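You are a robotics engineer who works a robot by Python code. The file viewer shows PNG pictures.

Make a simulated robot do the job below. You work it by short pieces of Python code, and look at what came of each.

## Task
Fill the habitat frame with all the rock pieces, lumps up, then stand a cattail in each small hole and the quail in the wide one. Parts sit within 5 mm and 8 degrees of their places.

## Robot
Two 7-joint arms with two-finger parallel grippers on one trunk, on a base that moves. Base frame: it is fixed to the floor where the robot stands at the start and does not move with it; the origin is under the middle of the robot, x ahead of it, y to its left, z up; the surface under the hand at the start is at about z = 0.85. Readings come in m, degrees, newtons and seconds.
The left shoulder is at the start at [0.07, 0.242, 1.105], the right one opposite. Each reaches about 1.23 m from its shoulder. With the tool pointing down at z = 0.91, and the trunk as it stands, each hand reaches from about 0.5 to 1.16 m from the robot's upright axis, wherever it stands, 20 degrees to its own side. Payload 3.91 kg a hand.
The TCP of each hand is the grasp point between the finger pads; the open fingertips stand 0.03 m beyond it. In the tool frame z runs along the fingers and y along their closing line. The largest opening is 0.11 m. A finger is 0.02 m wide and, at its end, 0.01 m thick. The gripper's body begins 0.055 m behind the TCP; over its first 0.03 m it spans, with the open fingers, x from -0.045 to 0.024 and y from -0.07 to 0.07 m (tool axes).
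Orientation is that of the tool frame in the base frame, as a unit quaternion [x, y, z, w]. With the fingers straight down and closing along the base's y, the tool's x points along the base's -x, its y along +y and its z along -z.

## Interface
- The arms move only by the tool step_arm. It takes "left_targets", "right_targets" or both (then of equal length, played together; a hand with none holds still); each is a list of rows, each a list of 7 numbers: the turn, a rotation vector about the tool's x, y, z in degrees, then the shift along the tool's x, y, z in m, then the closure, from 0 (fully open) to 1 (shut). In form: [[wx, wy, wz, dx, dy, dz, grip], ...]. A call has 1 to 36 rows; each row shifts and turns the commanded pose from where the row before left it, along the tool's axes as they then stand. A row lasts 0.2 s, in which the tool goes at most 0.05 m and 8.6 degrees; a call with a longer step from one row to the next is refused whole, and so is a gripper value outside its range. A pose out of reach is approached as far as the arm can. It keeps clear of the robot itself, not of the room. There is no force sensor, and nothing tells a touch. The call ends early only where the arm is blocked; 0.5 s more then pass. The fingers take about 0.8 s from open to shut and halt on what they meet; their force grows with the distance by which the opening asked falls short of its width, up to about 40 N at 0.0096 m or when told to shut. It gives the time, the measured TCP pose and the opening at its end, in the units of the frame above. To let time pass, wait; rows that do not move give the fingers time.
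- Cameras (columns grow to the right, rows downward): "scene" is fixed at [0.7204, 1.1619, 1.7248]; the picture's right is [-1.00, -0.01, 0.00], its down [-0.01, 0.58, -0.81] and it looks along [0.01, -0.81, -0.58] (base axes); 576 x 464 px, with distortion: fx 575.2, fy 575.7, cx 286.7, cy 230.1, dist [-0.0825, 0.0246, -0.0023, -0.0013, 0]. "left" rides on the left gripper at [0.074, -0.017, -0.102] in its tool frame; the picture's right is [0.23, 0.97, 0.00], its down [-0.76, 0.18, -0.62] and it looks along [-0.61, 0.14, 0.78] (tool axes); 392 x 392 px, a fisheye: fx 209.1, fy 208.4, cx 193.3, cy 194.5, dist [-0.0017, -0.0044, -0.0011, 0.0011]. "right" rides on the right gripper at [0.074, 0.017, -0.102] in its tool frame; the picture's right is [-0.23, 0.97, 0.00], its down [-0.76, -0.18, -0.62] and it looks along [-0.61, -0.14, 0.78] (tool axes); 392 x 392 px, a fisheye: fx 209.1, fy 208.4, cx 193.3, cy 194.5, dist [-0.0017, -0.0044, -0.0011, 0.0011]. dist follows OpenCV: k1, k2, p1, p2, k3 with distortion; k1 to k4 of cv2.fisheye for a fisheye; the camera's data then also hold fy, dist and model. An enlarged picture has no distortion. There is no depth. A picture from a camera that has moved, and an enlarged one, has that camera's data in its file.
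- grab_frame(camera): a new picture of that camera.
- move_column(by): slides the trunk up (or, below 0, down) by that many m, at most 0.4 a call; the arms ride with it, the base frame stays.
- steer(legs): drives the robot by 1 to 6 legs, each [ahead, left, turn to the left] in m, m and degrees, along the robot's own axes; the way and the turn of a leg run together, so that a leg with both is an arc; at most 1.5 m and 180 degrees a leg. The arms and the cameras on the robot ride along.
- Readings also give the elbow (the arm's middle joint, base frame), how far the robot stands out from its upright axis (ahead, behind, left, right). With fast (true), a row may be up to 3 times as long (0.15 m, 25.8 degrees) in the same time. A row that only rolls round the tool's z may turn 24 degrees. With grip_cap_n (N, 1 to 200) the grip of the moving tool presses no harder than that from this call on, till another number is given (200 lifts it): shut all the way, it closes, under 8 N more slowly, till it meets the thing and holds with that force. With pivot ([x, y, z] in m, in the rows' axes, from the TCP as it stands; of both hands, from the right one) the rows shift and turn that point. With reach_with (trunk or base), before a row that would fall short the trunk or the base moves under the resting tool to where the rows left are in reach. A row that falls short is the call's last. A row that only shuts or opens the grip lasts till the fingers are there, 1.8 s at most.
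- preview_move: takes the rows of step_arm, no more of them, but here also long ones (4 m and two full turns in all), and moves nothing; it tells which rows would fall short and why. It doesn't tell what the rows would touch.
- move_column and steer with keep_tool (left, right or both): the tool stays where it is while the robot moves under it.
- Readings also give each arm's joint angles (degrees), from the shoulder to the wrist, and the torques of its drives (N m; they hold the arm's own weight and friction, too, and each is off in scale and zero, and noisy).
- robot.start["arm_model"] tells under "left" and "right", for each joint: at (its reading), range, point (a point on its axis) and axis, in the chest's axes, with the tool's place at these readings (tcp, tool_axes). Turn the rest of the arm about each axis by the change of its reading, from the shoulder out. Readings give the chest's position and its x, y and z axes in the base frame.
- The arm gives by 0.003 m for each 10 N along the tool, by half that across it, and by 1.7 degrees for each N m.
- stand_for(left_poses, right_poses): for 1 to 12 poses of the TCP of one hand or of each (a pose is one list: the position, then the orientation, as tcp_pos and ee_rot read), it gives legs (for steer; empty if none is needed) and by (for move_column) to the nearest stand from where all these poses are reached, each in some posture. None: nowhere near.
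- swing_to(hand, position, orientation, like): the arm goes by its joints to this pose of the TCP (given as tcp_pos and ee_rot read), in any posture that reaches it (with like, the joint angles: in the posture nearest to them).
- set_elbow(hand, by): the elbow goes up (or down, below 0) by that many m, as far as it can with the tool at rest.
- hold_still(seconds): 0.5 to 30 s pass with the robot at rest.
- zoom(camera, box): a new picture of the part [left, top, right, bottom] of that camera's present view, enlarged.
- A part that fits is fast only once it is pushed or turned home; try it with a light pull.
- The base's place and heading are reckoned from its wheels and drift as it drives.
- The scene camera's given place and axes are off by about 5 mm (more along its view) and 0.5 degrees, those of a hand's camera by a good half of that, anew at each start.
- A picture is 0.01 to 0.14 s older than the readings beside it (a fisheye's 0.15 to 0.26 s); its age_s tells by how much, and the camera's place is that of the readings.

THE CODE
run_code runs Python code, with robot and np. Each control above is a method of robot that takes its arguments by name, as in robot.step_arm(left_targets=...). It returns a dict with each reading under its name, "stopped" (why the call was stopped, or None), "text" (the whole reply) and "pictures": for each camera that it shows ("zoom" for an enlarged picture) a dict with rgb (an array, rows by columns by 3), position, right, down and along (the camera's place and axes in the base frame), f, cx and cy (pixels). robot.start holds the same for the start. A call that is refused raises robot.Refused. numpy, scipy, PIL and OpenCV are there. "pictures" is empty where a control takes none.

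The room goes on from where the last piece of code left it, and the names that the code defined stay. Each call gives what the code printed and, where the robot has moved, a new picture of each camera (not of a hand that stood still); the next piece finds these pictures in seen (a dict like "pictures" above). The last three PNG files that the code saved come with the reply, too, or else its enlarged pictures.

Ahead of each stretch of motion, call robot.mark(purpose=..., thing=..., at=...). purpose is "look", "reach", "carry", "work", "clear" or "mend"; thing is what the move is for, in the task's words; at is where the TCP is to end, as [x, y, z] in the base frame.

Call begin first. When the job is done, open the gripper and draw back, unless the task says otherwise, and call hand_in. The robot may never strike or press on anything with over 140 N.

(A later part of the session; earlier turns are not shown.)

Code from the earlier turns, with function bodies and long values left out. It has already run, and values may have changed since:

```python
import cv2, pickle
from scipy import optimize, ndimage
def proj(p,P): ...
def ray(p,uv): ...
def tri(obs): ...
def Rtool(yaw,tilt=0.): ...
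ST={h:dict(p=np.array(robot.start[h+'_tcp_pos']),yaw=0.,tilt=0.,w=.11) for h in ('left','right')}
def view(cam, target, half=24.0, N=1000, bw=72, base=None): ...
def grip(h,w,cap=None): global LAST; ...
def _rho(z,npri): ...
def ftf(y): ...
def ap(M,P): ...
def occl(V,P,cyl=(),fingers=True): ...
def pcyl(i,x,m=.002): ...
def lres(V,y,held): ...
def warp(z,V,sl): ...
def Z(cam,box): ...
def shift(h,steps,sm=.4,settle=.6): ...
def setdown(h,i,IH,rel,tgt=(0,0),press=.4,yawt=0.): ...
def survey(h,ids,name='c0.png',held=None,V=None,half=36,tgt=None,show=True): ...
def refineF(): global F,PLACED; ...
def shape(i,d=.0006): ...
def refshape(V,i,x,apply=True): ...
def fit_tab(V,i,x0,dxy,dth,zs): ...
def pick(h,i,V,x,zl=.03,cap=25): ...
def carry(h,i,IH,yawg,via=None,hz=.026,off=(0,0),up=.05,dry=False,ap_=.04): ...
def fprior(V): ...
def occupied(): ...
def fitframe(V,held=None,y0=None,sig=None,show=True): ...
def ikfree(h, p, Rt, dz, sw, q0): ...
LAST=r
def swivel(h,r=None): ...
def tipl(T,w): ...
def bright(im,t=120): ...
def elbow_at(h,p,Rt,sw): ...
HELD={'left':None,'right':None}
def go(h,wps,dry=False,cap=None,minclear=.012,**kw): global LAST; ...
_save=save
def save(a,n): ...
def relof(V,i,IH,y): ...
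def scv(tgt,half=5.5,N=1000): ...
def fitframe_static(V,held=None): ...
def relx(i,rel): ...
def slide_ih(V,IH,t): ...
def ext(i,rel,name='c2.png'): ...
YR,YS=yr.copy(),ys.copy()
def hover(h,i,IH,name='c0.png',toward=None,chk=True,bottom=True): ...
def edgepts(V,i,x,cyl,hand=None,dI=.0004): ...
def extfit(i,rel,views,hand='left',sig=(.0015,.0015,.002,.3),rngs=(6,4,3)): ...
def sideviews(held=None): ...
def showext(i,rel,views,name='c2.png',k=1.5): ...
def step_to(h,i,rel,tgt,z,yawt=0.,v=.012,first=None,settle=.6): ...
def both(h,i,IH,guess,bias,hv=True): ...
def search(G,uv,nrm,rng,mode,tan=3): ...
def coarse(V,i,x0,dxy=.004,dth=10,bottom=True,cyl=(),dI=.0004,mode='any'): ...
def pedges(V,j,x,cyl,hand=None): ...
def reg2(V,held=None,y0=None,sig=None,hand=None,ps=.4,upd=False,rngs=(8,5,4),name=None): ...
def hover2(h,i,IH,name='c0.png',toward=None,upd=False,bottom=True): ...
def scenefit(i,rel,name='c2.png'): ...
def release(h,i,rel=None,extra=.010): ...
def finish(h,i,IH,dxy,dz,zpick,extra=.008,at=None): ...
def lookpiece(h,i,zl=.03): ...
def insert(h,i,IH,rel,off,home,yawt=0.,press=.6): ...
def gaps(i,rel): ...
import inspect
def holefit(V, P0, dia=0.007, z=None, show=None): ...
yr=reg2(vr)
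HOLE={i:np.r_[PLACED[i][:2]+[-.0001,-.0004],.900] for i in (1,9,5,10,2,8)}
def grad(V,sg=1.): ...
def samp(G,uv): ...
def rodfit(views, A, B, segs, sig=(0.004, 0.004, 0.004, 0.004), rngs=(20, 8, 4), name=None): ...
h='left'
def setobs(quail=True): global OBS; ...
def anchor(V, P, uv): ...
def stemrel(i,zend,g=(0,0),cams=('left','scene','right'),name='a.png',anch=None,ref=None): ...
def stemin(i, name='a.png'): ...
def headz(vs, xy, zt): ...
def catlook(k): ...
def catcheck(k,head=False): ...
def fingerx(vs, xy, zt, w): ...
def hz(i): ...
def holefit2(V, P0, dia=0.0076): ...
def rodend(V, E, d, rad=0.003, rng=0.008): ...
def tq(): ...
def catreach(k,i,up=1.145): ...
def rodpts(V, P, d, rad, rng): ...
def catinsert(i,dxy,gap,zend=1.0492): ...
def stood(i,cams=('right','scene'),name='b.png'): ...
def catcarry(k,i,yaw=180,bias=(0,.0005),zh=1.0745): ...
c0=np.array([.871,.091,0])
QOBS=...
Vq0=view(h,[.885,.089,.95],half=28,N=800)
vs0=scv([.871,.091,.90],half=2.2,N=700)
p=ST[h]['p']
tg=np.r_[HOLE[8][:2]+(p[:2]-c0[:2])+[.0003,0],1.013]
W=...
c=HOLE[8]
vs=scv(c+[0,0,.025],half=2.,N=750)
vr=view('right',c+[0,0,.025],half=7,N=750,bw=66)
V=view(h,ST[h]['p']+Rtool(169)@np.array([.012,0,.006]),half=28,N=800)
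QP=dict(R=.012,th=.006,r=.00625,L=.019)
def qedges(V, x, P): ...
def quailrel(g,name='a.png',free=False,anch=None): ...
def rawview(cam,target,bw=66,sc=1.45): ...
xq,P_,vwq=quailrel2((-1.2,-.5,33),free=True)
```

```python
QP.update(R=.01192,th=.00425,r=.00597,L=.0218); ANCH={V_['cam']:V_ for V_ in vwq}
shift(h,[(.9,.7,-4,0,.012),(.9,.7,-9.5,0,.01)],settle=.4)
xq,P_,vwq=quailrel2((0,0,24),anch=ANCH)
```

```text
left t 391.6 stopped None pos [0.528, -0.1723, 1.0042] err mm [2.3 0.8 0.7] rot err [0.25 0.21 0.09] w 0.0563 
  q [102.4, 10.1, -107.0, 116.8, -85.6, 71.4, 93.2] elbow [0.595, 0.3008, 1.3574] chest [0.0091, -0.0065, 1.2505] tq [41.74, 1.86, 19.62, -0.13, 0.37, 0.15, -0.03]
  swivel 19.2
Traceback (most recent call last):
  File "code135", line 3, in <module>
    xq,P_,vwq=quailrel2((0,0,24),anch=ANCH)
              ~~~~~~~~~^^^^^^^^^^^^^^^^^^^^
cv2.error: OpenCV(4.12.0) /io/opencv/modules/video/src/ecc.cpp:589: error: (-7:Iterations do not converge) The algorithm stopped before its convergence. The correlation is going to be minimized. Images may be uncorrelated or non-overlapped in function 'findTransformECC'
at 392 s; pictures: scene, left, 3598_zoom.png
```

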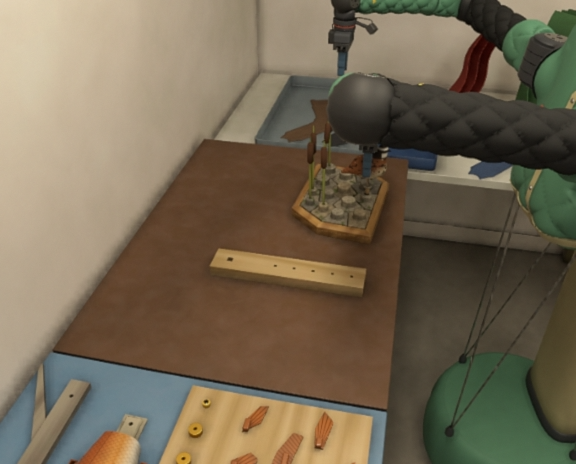

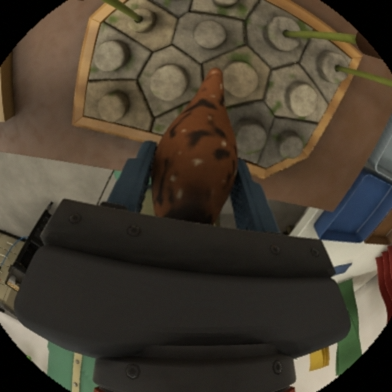

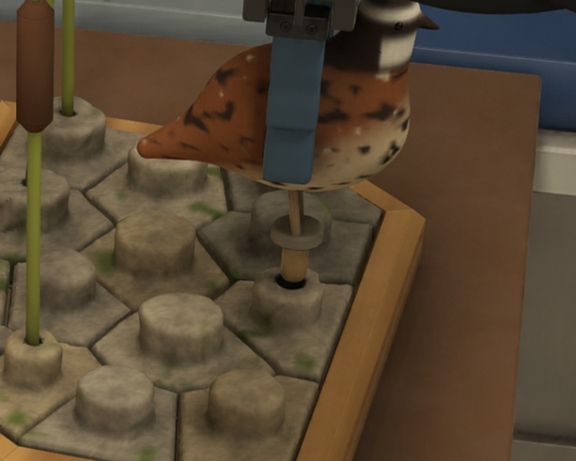

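```python
def realign(V_,A):
    # resample into the earlier view's frame, then find the small shift by the rocks below the hole
    N=A['rgb'].shape[0]; U,W_=np.meshgrid(np.arange(N),np.arange(N)); uv=proj(V_,V_['position']+ray(A,np.stack([U,W_],-1)).reshape(N,N,3)).astype(np.float32)
    B=dict(A); B['rgb']=cv2.remap(V_['rgb'],uv[...,0],uv[...,1],cv2.INTER_CUBIC,borderMode=cv2.BORDER_REPLICATE); B.pop('G',None)
    hp=lambda I:(lambda g:(ndimage.gaussian_filter(g,1.2)-ndimage.gaussian_filter(g,7)).astype(np.float32))(np.log(I.astype(np.float32).mean(-1)+8))
    u=proj(A,HOLE[8]); r0=int(u[1]+14); m=28; a=hp(A['rgb'])[r0:N-m-4,150:N-90]; b=hp(B['rgb'])[r0-m:N-4,150-m:N-90+m]
    S=cv2.matchTemplate(b,a,cv2.TM_CCOEFF_NORMED); j,i=np.unravel_index(S.argmax(),S.shape); pk=lambda y:.5*(y[0]-y[2])/(y[0]-2*y[1]+y[2])
    d=np.array([i-m+pk(S[j,i-1:i+2]),j-m+pk(S[j-1:j+2,i])]); B['cx']+=d[0]; B['cy']+=d[1]; return B,(A['cam'],np.round(d,1).tolist(),round(float(S.max()),2))
s_=inspect.getsource(quailrel).replace("view('right',c+[0,0,.018],half=5,N=560,bw=66)","rawview('right',c+[0,0,.018])").replace('def quailrel','def quailrel2')
i0=s_.index("            # line the picture up"); i1=s_.index("        V_['G']=grad")
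exec(s_[:i0]+"            V_,inf=realign(V_,anch[cam]); info.append(inf)\n"+s_[i1:])
xq,P_,vwq=quailrel2((0,0,24),anch=ANCH)
```

```text
[('scene', [-2.0, 5.6], 0.99), ('right', [-2.6, -1.6], 0.97)] disc bottom against the hole, mm [-0.8   0.78 24.56] {'R': 11.92, 'th': 4.25, 'r': 5.95, 'L': 21.8} res 0.5
at 392 s; pictures: a.png
```

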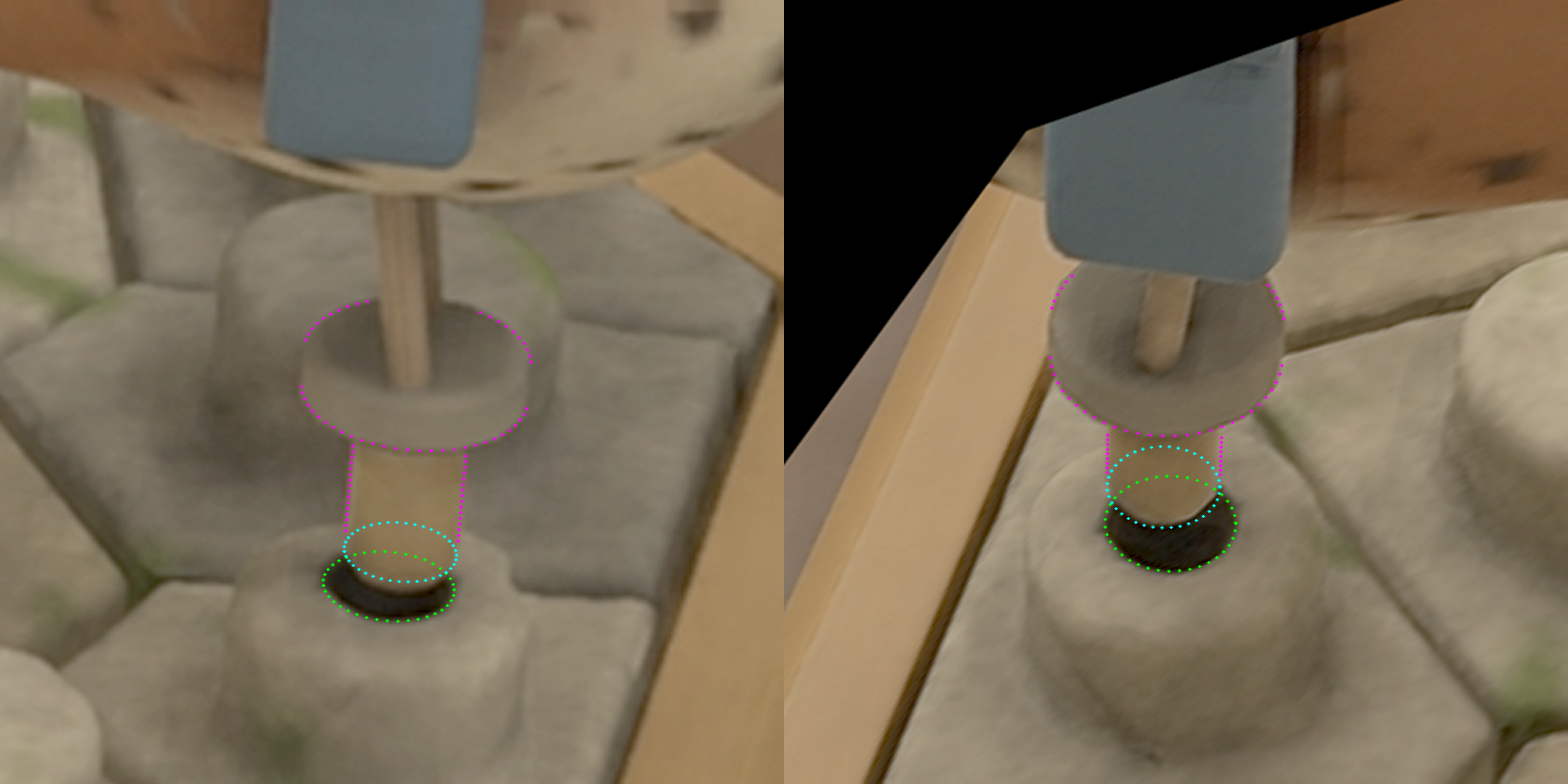

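```python
shift(h,[(.6,-.7,-.8,0,.003),(.6,-.7,-2,0,.005)],settle=.3)
xq,P_,vwq=quailrel2((0,0,22.5),anch=ANCH)
```

```text
left t 393.2 stopped None pos [0.5274, -0.1734, 1.0036] err mm [1.1 0.4 2.1] rot err [0.25 0.21 0.09] w 0.0563 
  q [102.2, 9.9, -107.1, 116.6, -85.7, 71.4, 93.2] elbow [0.6001, 0.298, 1.3552] chest [0.0091, -0.0064, 1.2505] tq [40.79, 1.02, 19.25, -0.08, 0.39, 0.22, -0.08]
  swivel 18.9
[('scene', [-1.8, 5.3], 0.96), ('right', [-2.3, -1.2], 0.93)] disc bottom against the hole, mm [-0.94  0.24 22.54] {'R': 11.92, 'th': 4.25, 'r': 5.98, 'L': 21.8} res 1.09
at 393 s; pictures: scene, a.png
```

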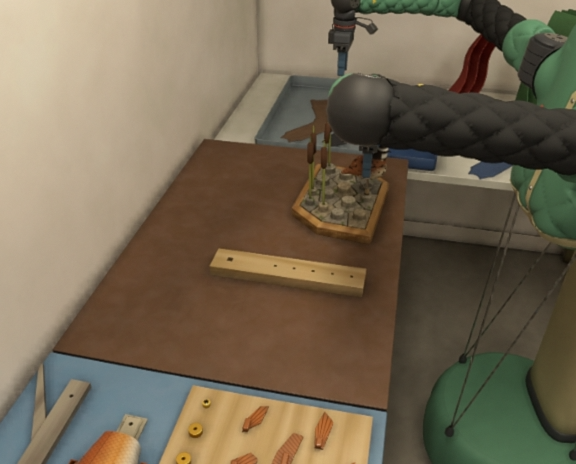

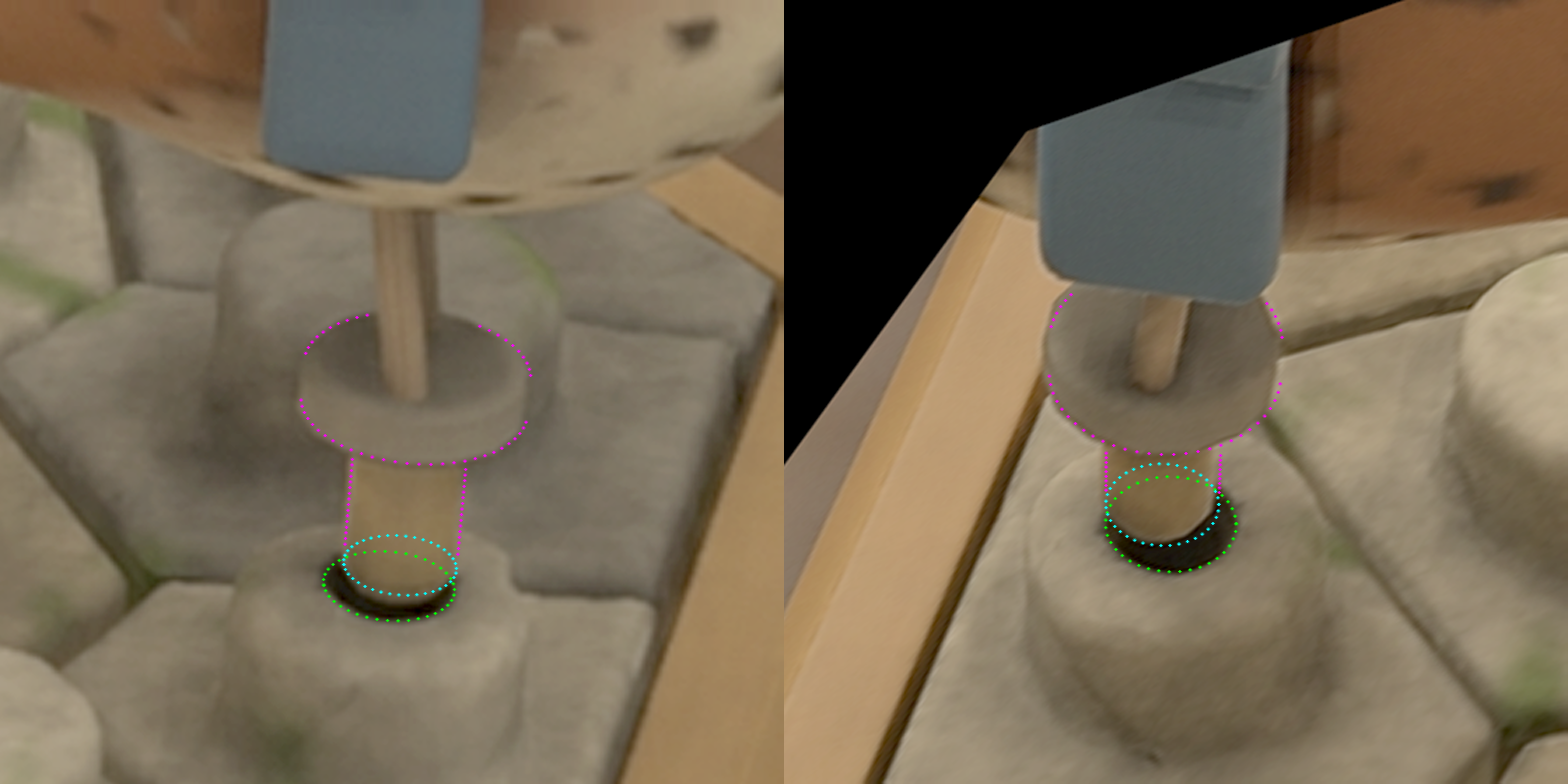

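```python
t0=tq(); shift(h,[(.7,0,-.3,0,.003),(.7,0,-6,0,.008)],settle=.1); d=tq()-t0; print('torque change',np.round(d,2))
xq,P_,vwq=quailrel2((0,0,16.5),anch=ANCH,name='b.png')
if d[0]+d[2]>-2.5 and xq[2]<18:
    dz=-xq[2]-1.5; robot.mark(purpose='work',thing='quail',at=(ST[h]['p']+[0,0,dz/1000]).tolist())
    shift(h,[(0,0,dz+5,0,.018),(0,0,dz,0,.008)],settle=.3); print('torque change',np.round(tq()-t0,2))
    c=HOLE[8]; vs=scv(c+[0,0,.018],half=1.5,N=700); vr=rawview('right',c+[0,0,.01]); save(np.hstack([vs['rgb'],cv2.resize(vr['rgb'],(700,700))]),'a.png')
```

```text
left t 395.4 stopped None pos [0.5289, -0.1741, 0.9947] err mm [ 1.9 -0.3 -0.8] rot err [0.25 0.21 0.09] w 0.0563 
  q [101.8, 9.8, -107.5, 116.3, -86.3, 71.1, 93.2] elbow [0.5986, 0.2981, 1.3479] chest [0.0092, -0.0065, 1.2505] tq [41.97, 0.93, 18.98, 0.7, 0.27, 0.12, -0.04]
  swivel 18.6
torque change [ 1.18 -0.09 -0.27  0.78 -0.12 -0.1   0.04]
[('scene', [-2.4, 7.3], 0.82), ('right', [-0.7, 0.3], 0.83)] disc bottom against the hole, mm [ 0.41 -0.83 16.1 ] {'R': 11.93, 'th': 4.25, 'r': 5.98, 'L': 21.8} res 0.68
left t 397.6 stopped None pos [0.5281, -0.1734, 0.9828] err mm [1.1 0.4 4.9] rot err [ 0.21 -0.25 -0.02] w 0.0563 
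  q [101.1, 9.5, -108.4, 116.3, -87.9, 70.6, 93.8] elbow [0.6001, 0.2964, 1.3428] chest [0.0101, -0.006, 1.2503] tq [37.51, 0.31, 14.45, 1.57, 0.35, -0.23, -0.03]
  swivel 18.9
torque change [-3.28 -0.71 -4.8   1.65 -0.04 -0.45  0.05]
at 398 s; pictures: scene, left, b.png, a.png
```

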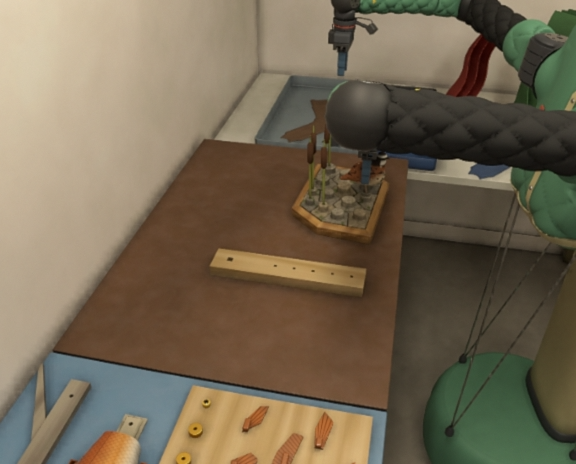

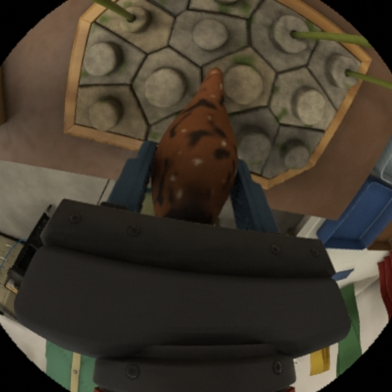

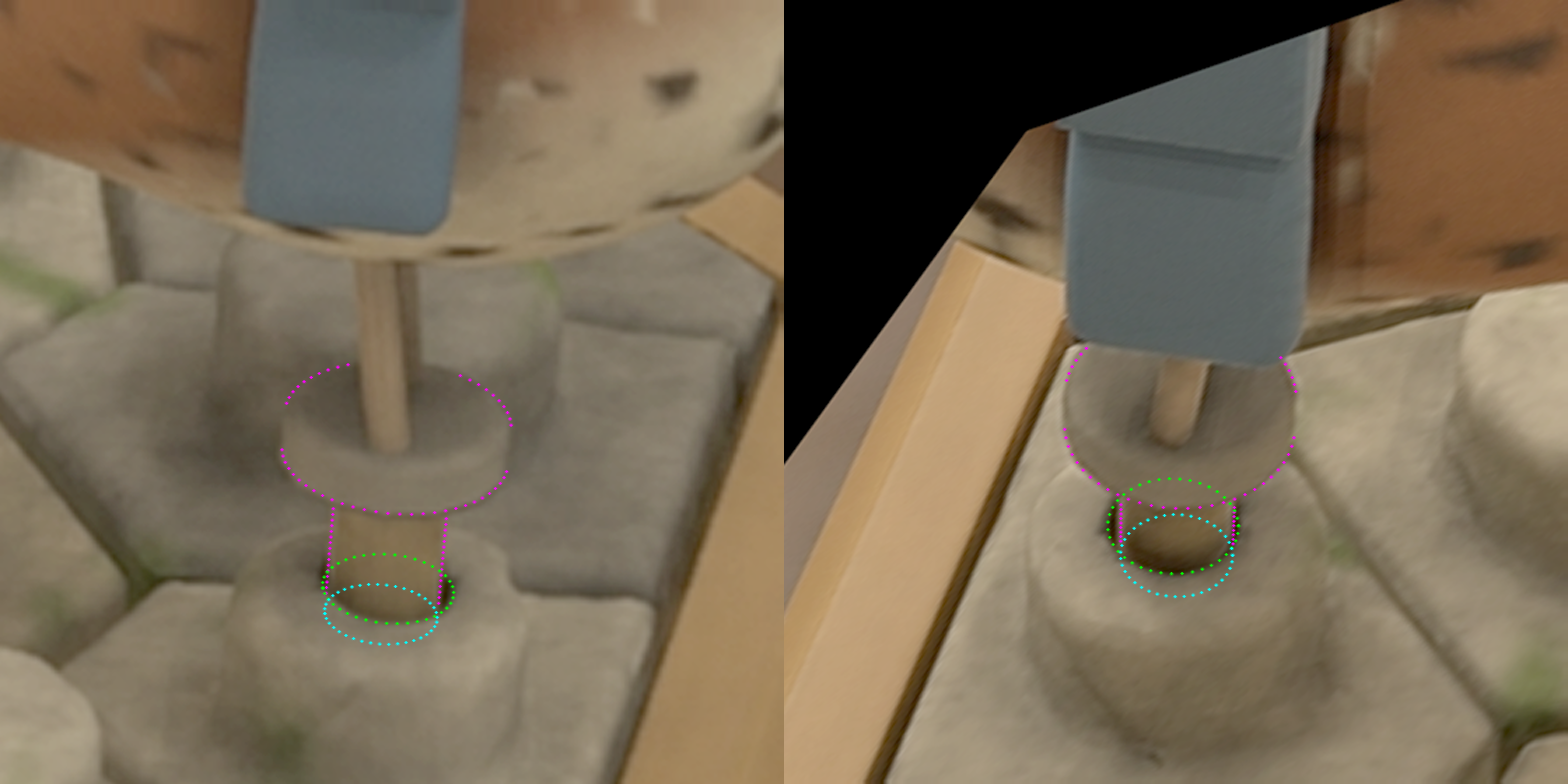

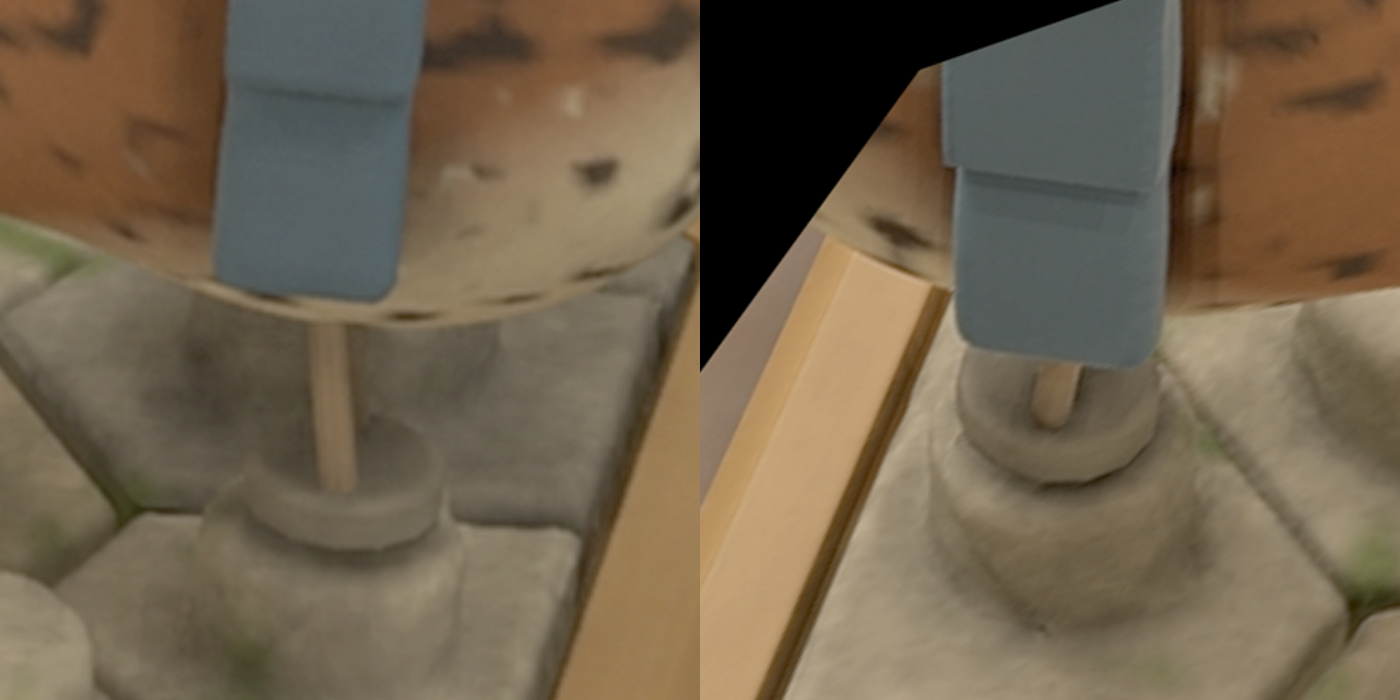

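```python
_qe=qedges
def qedges(V,x,P):
    E,Tg=_qe(V,x,P); k=E[:,2]>x[2]-.0005; return E[k],Tg[k]
def realign(V_,A):
    N=A['rgb'].shape[0]; U,W_=np.meshgrid(np.arange(N),np.arange(N)); uv=proj(V_,V_['position']+ray(A,np.stack([U,W_],-1)).reshape(N,N,3)).astype(np.float32)
    B=dict(A); B['rgb']=cv2.remap(V_['rgb'],uv[...,0],uv[...,1],cv2.INTER_CUBIC,borderMode=cv2.BORDER_REPLICATE); B.pop('G',None)
    hp=lambda I:(lambda g:(ndimage.gaussian_filter(g,1.2)-ndimage.gaussian_filter(g,7)).astype(np.float32))(np.log(I.astype(np.float32).mean(-1)+8))
    u=proj(A,HOLE[8]); r0=int(u[1]+58); m=14; a=hp(A['rgb'])[r0:N-m-10,60:N-60]; b=hp(B['rgb'])[r0-m:N-10,60-m:N-60+m]
    S=cv2.matchTemplate(b,a,cv2.TM_CCOEFF_NORMED); j,i=np.unravel_index(S.argmax(),S.shape); pk=lambda y:.5*(y[0]-y[2])/(y[0]-2*y[1]+y[2])
    d=np.array([i-m+pk(S[j,i-1:i+2]),j-m+pk(S[j-1:j+2,i])]); B['cx']+=d[0]; B['cy']+=d[1]; return B,(A['cam'],np.round(d,1).tolist(),round(float(S.max()),2))
xq,P_,vwq=quailrel2((0,0,2.5),anch=ANCH,name='a.png')
im=cv2.resize(bright(vs0['rgb'],125),None,fx=1.3,fy=1.3,interpolation=cv2.INTER_CUBIC); _save(im,'b.png')
```

```text
[('scene', [-3.1, 6.7], 0.77), ('right', [3.0, -2.6], 0.71)] disc bottom against the hole, mm [ 0.29 -0.61  2.68] {'R': 11.93, 'th': 4.25, 'r': 5.97, 'L': 21.8} res 0.52
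at 398 s; pictures: a.png, b.png
```

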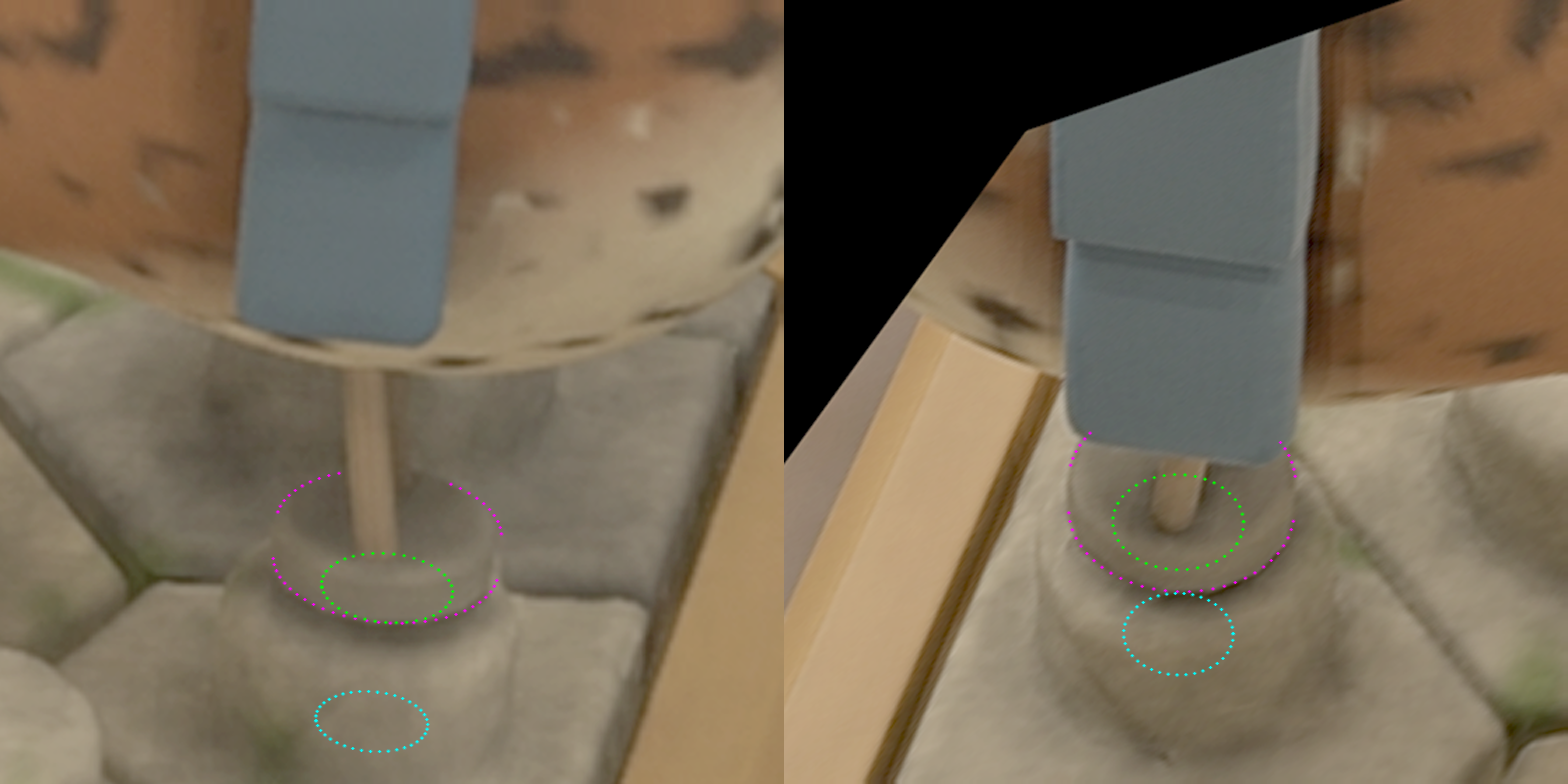

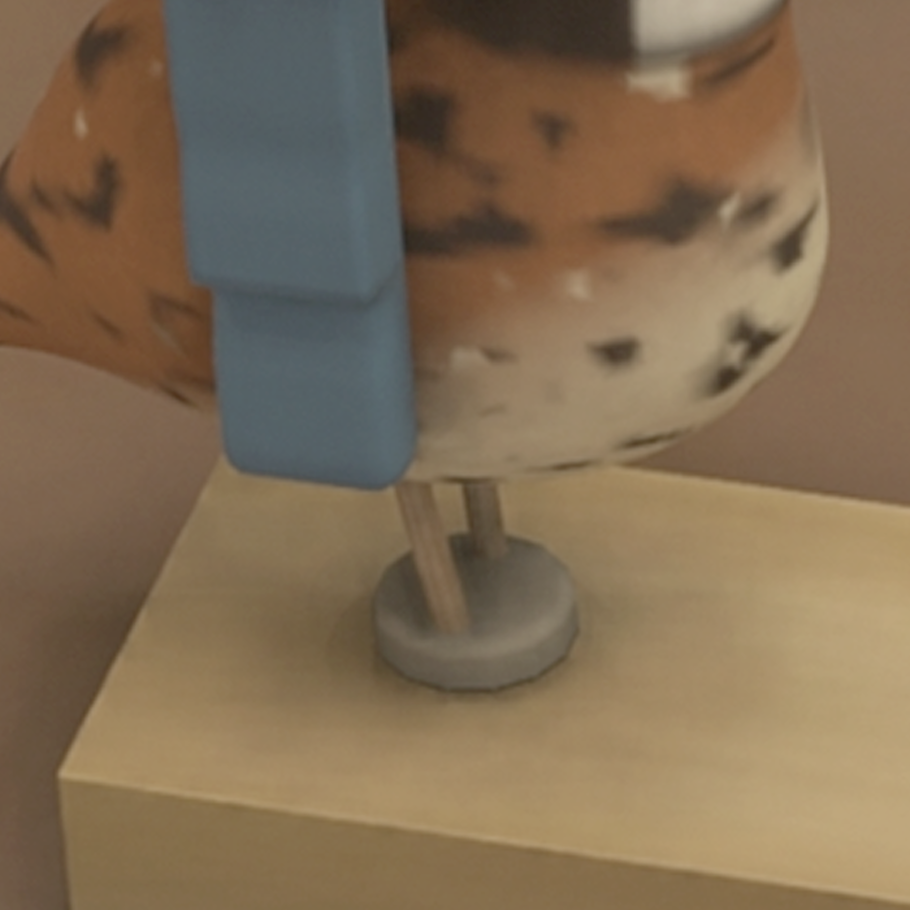

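```python
p=ST[h]['p']; end=np.array([.505,.0,1.18]); robot.mark(purpose='clear',thing='quail',at=end.tolist())
shift(h,[(0,0,3.5,0,.012)],settle=0); grip(h,.085); HELD[h]=None
QOBS[:,:3]+=np.r_[HOLE[8][:2]-c0[:2],.025]; setobs(); p=ST[h]['p']
W=[dict(p=p+[0,0,.03],v=.07),dict(p=p+[0,0,.115],v=.14),dict(p=end,v=.2),dict(t=.2)]
go(h,W,dry=True,minclear=.002); go(h,W)
vs=scv([.59,-.2,.96],half=6,N=1400); save(vs['rgb'],'a.png')
vl=view('left',[.59,-.2,.92],half=27,N=1200); save(vl['rgb'],'b.png')
vr=view('right',[.60,-.24,.93],half=24,N=1200); save(vr['rgb'],'c.png')
```

```text
left t 398.6 stopped None pos [0.5276, -0.1737, 0.983] err mm [0.6 0.1 1.6] rot err [ 0.22 -0.14 -0.02] w 0.0563 
  q [101.1, 9.5, -108.3, 116.4, -87.8, 70.7, 93.9] elbow [0.6001, 0.2964, 1.3428] chest [0.0091, -0.006, 1.2501] tq [40.07, 1.52, 18.74, 0.39, 0.31, -0.05, 0.0]
  swivel 18.8
left t 399.2 stopped None pos [0.5279, -0.1735, 0.9825] err mm [0.9 0.3 1.1] rot err [ 0.13  0.1  -0.02] w 0.0855 
  q [101.0, 9.6, -108.3, 116.3, -87.8, 70.6, 93.7] elbow [0.6011, 0.2963, 1.3439] chest [0.0091, -0.0059, 1.2502] tq [41.84, 1.12, 18.62, 0.41, 0.39, 0.2, -0.03]
rows 14 clear [0.01  0.451 1.   ] at rows [0 0 0] every row is in reach
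left t 402.3 stopped None pos [0.5056, 0.0013, 1.1818] err mm [0.6 1.3 1.8] rot err [ 0.13  0.1  -0.02] w 0.0855 
  q [113.7, 32.5, -97.8, 130.7, -71.9, 81.2, 84.5] elbow [0.5085, 0.5001, 1.4374] chest [0.0096, -0.0035, 1.2537] tq [35.96, -3.55, 16.45, -4.85, 0.39, 0.26, -0.06]
  swivel 15.1
at 402 s; pictures: scene, left, a.png, b.png, c.png
```

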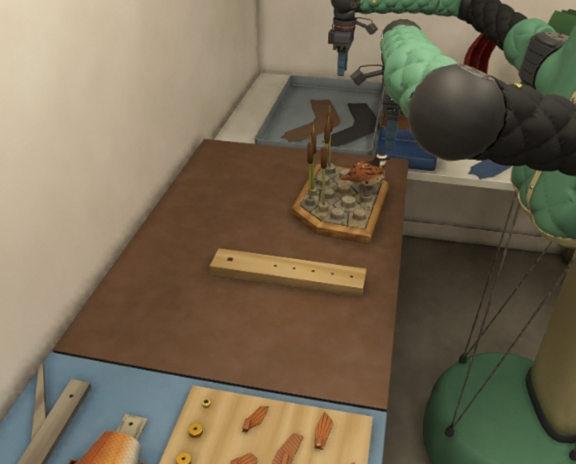

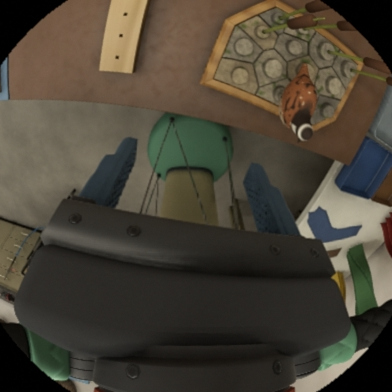

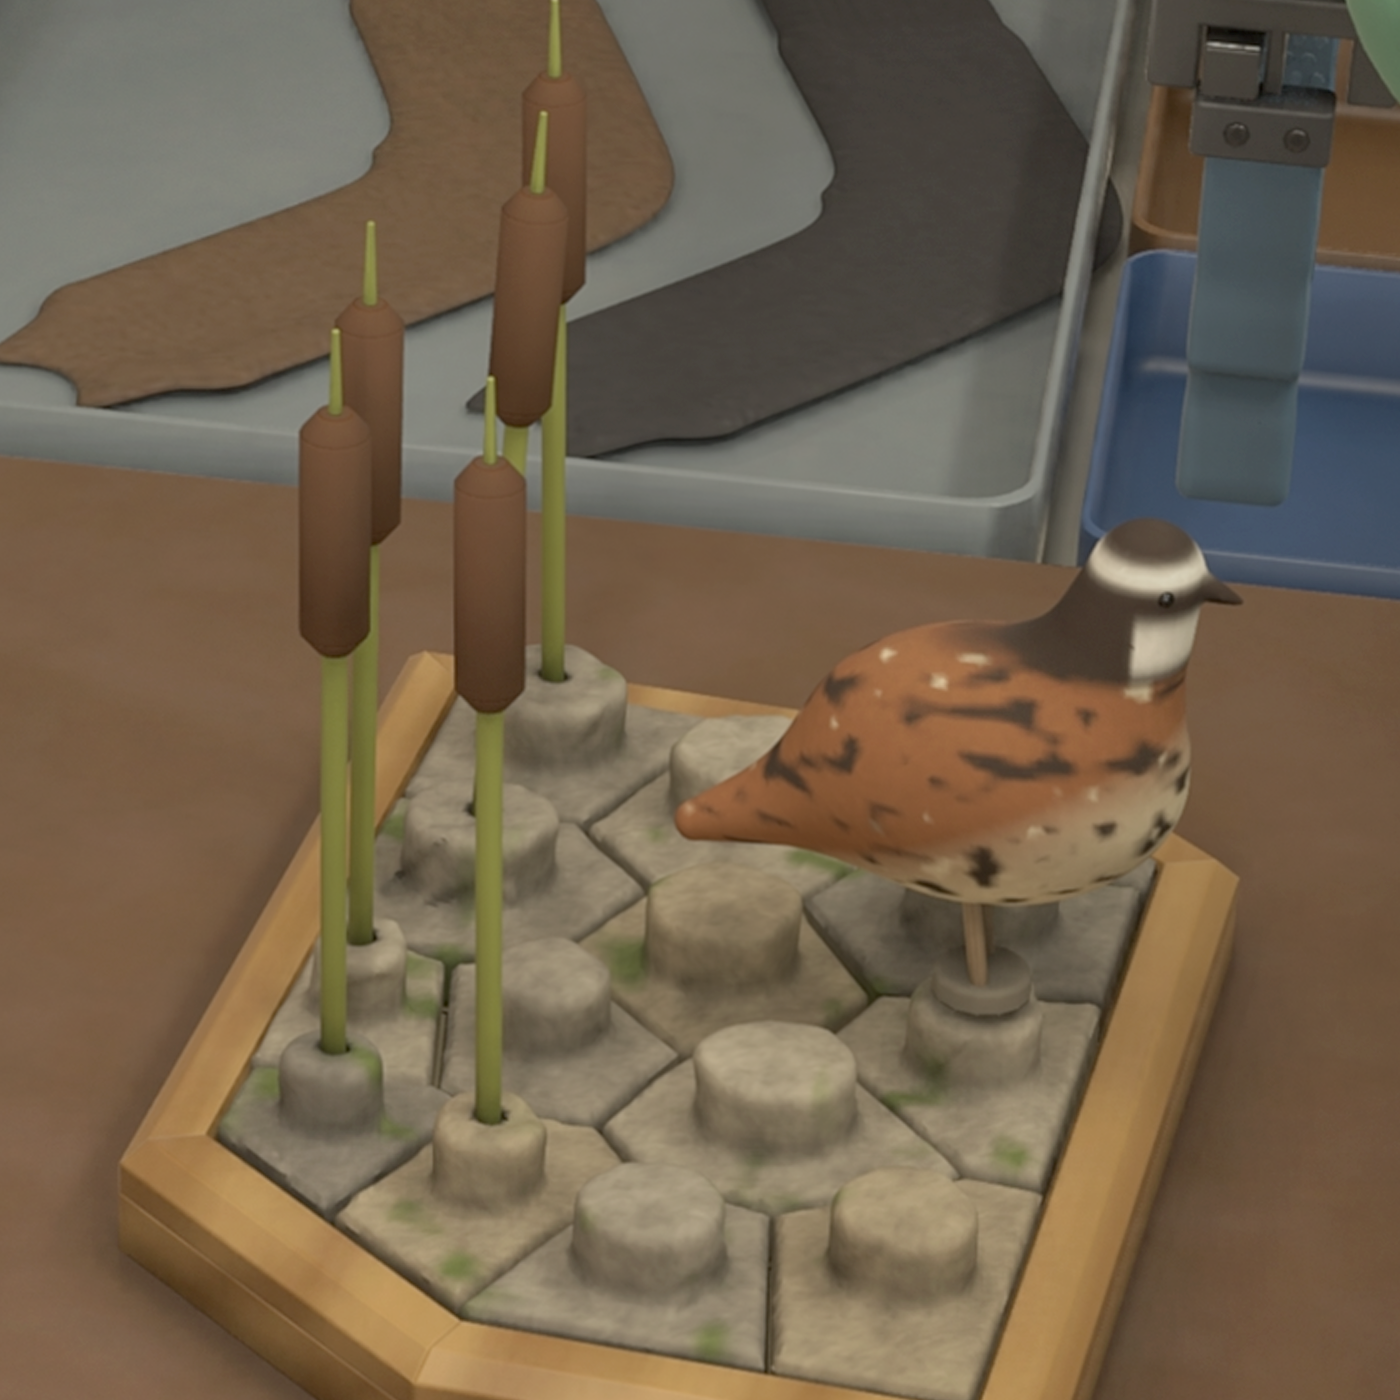

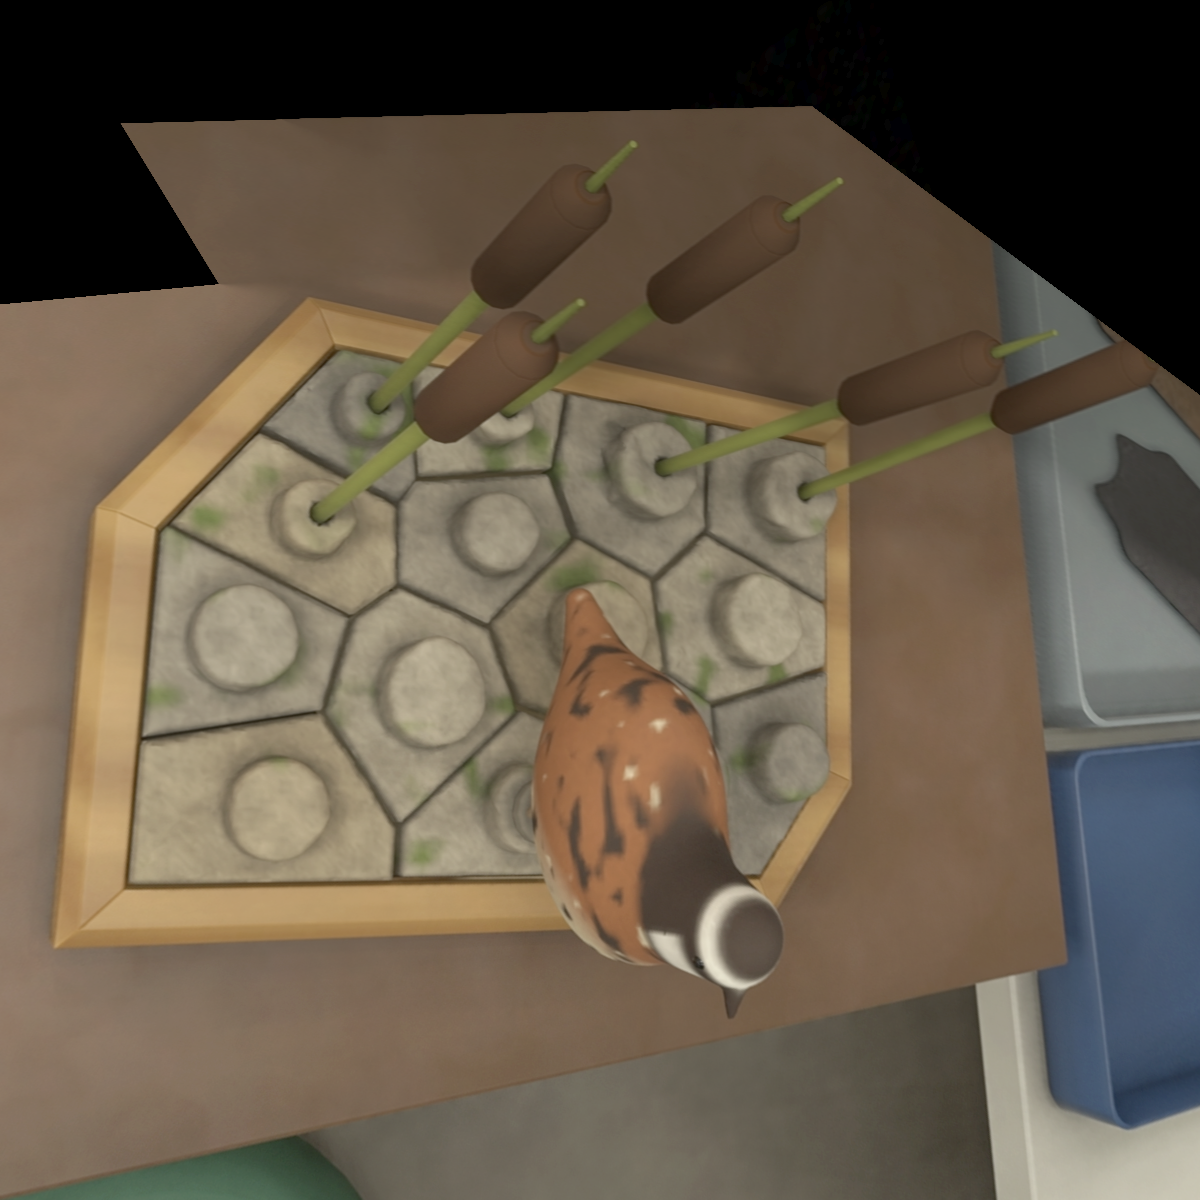

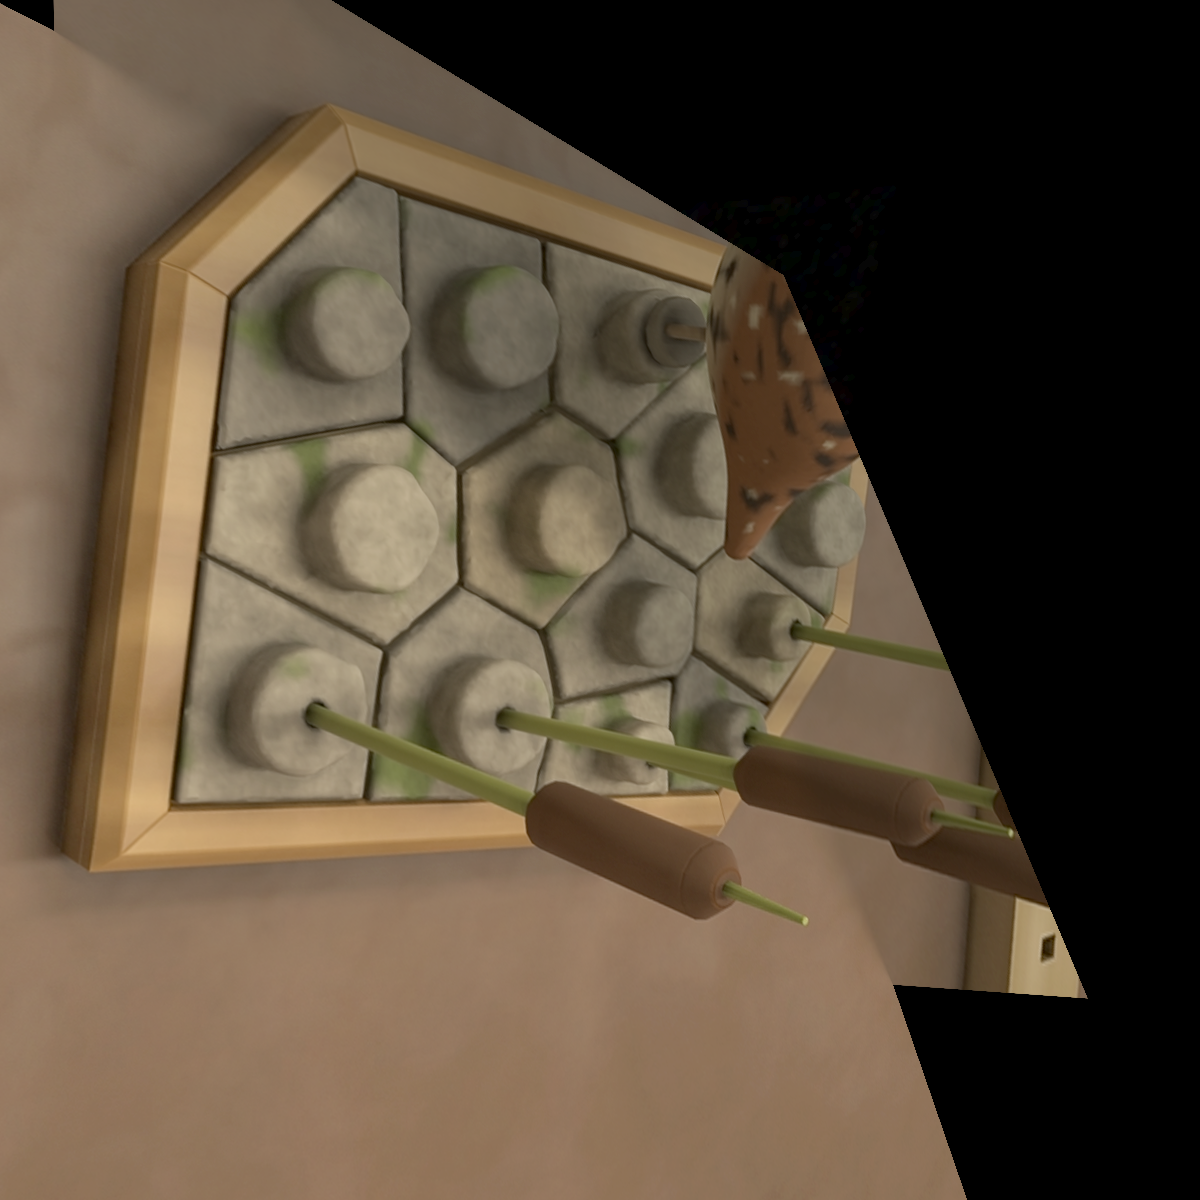

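```python
yl=reg2(vl); yr2=reg2(vr)
def tomap(V_,y_):
    Mi=np.linalg.inv(ftf(y_)); W=dict(V_); W['position']=ap(Mi,V_['position'][None])[0]
    for k in ('right','down','along'): W[k]=Mi[:3,:3]@V_[k]
    return W
S_,L_,R_=tomap(vs,YS),tomap(vl,yl),tomap(vr,yr2)
for i,obs in {10:[(S_,[335,330]),(L_,[633,144])],5:[(S_,[371,223]),(L_,[839,181])],2:[(S_,[491,378]),(L_,[581,302])],9:[(S_,[543,113]),(L_,[1055,333]),(R_,[1011,833])],1:[(S_,[555,0]),(R_,[805,921])]}.items():
    X,res=tri(obs); d=X-HOLE[i]; print(i,'tip',np.round(X,4),'lean deg',round(float(np.degrees(np.hypot(*d[:2])/d[2])),1),res)
X,res=tri([(S_,[1242,600]),(L_,[731,1016])]); print('beak',np.round(X,4),res); X2,res=tri([(S_,[690,820]),(L_,[580,600]),(R_,[738,545])]); print('tail',np.round(X2,4),res)
xq,P_,vwq=quailrel2((0,0,2.),anch=ANCH,name='a.png')
vs2=scv([.72,0,.88],half=17,N=1100); save(vs2['rgb'],'b.png'); _save(np.hstack([robot.start['pictures']['scene']['rgb'],robot.grab_frame(camera='scene')['pictures']['scene']['rgb']]),'c.png')
```

```text
no lines
left reg mm [-2.32  0.44 -7.27] [ 0.16 -0.16  0.04] lines 0 1:[0.1, -1.8, -0.3](132) 2:[-0.3, 1.3, -0.6](161) 5:[1.3, -0.5, -0.3](115) 4:[-1.4, -1.0, -0.6](147) 6:[-0.8, 2.2, -0.3](232) 3:[0.2, 1.3, -0.2](176) 10:[1.0, -0.1, -0.3](123) 7:[-0.4, 1.4, -0.3](188) 9:[1.3, -1.3, -0.1](175) 13:[-0.3, -1.5, -0.1](192) 11:[-0.2, -1.6, 0.2](55) 8:[-0.2, -1.2, 0.2](171) 12:[-1.0, 0.9, -0.1](203) 14:[1.2, -0.5, -0.1](141)
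no lines
right reg mm [ 0.57  2.5  -4.79] [-0.08  0.04  0.23] lines 0 1:[0.1, -1.9, -0.2](204) 2:[-0.6, 0.9, -0.7](105) 5:[1.3, -0.5, -0.4](104) 4:[-1.2, -1.8, -0.3](188) 6:[-0.6, 1.4, -0.5](78) 3:[0.2, 1.8, -0.3](111) 10:[0.6, -0.3, -0.5](74) 7:[-0.3, 0.9, -0.1](54) 9:[1.1, -0.9, -0.4](155) 13:[-0.3, -1.2, -0.1](221) 11:[-0.3, -1.4, 0.2](150) 8:[-0.4, -0.5, 0.2](151) 12:[-0.7, 1.4, 0.2](111) 14:[1.5, -0.0, -0.1](149)
10 tip [ 0.6821 -0.1432  1.087 ] lean deg 1.8 [0.0004 0.0004]
5 tip [ 0.6732 -0.1996  1.0863] lean deg 1.3 [0.0006 0.0006]
2 tip [ 0.6489 -0.1216  1.0867] lean deg 2.2 [0.0004 0.0004]
9 tip [ 0.6314 -0.2602  1.0876] lean deg 2.4 [0.0011 0.0009 0.0007]
1 tip [ 0.6262 -0.3266  1.0868] lean deg 2.4 [0.0008 0.0008]
beak [ 0.4725 -0.1616  1.0134] [0.0006 0.0006]
tail [ 0.5935 -0.1855  0.9394] [0.0007 0.0003 0.0007]
[('scene', [-4.4, 5.5], 0.75), ('right', [2.9, -2.6], 0.79)] disc bottom against the hole, mm [-0.09 -0.29  2.73] {'R': 11.94, 'th': 4.26, 'r': 5.97, 'L': 21.8} res 0.67
at 402 s; pictures: a.png, b.png, c.png
```

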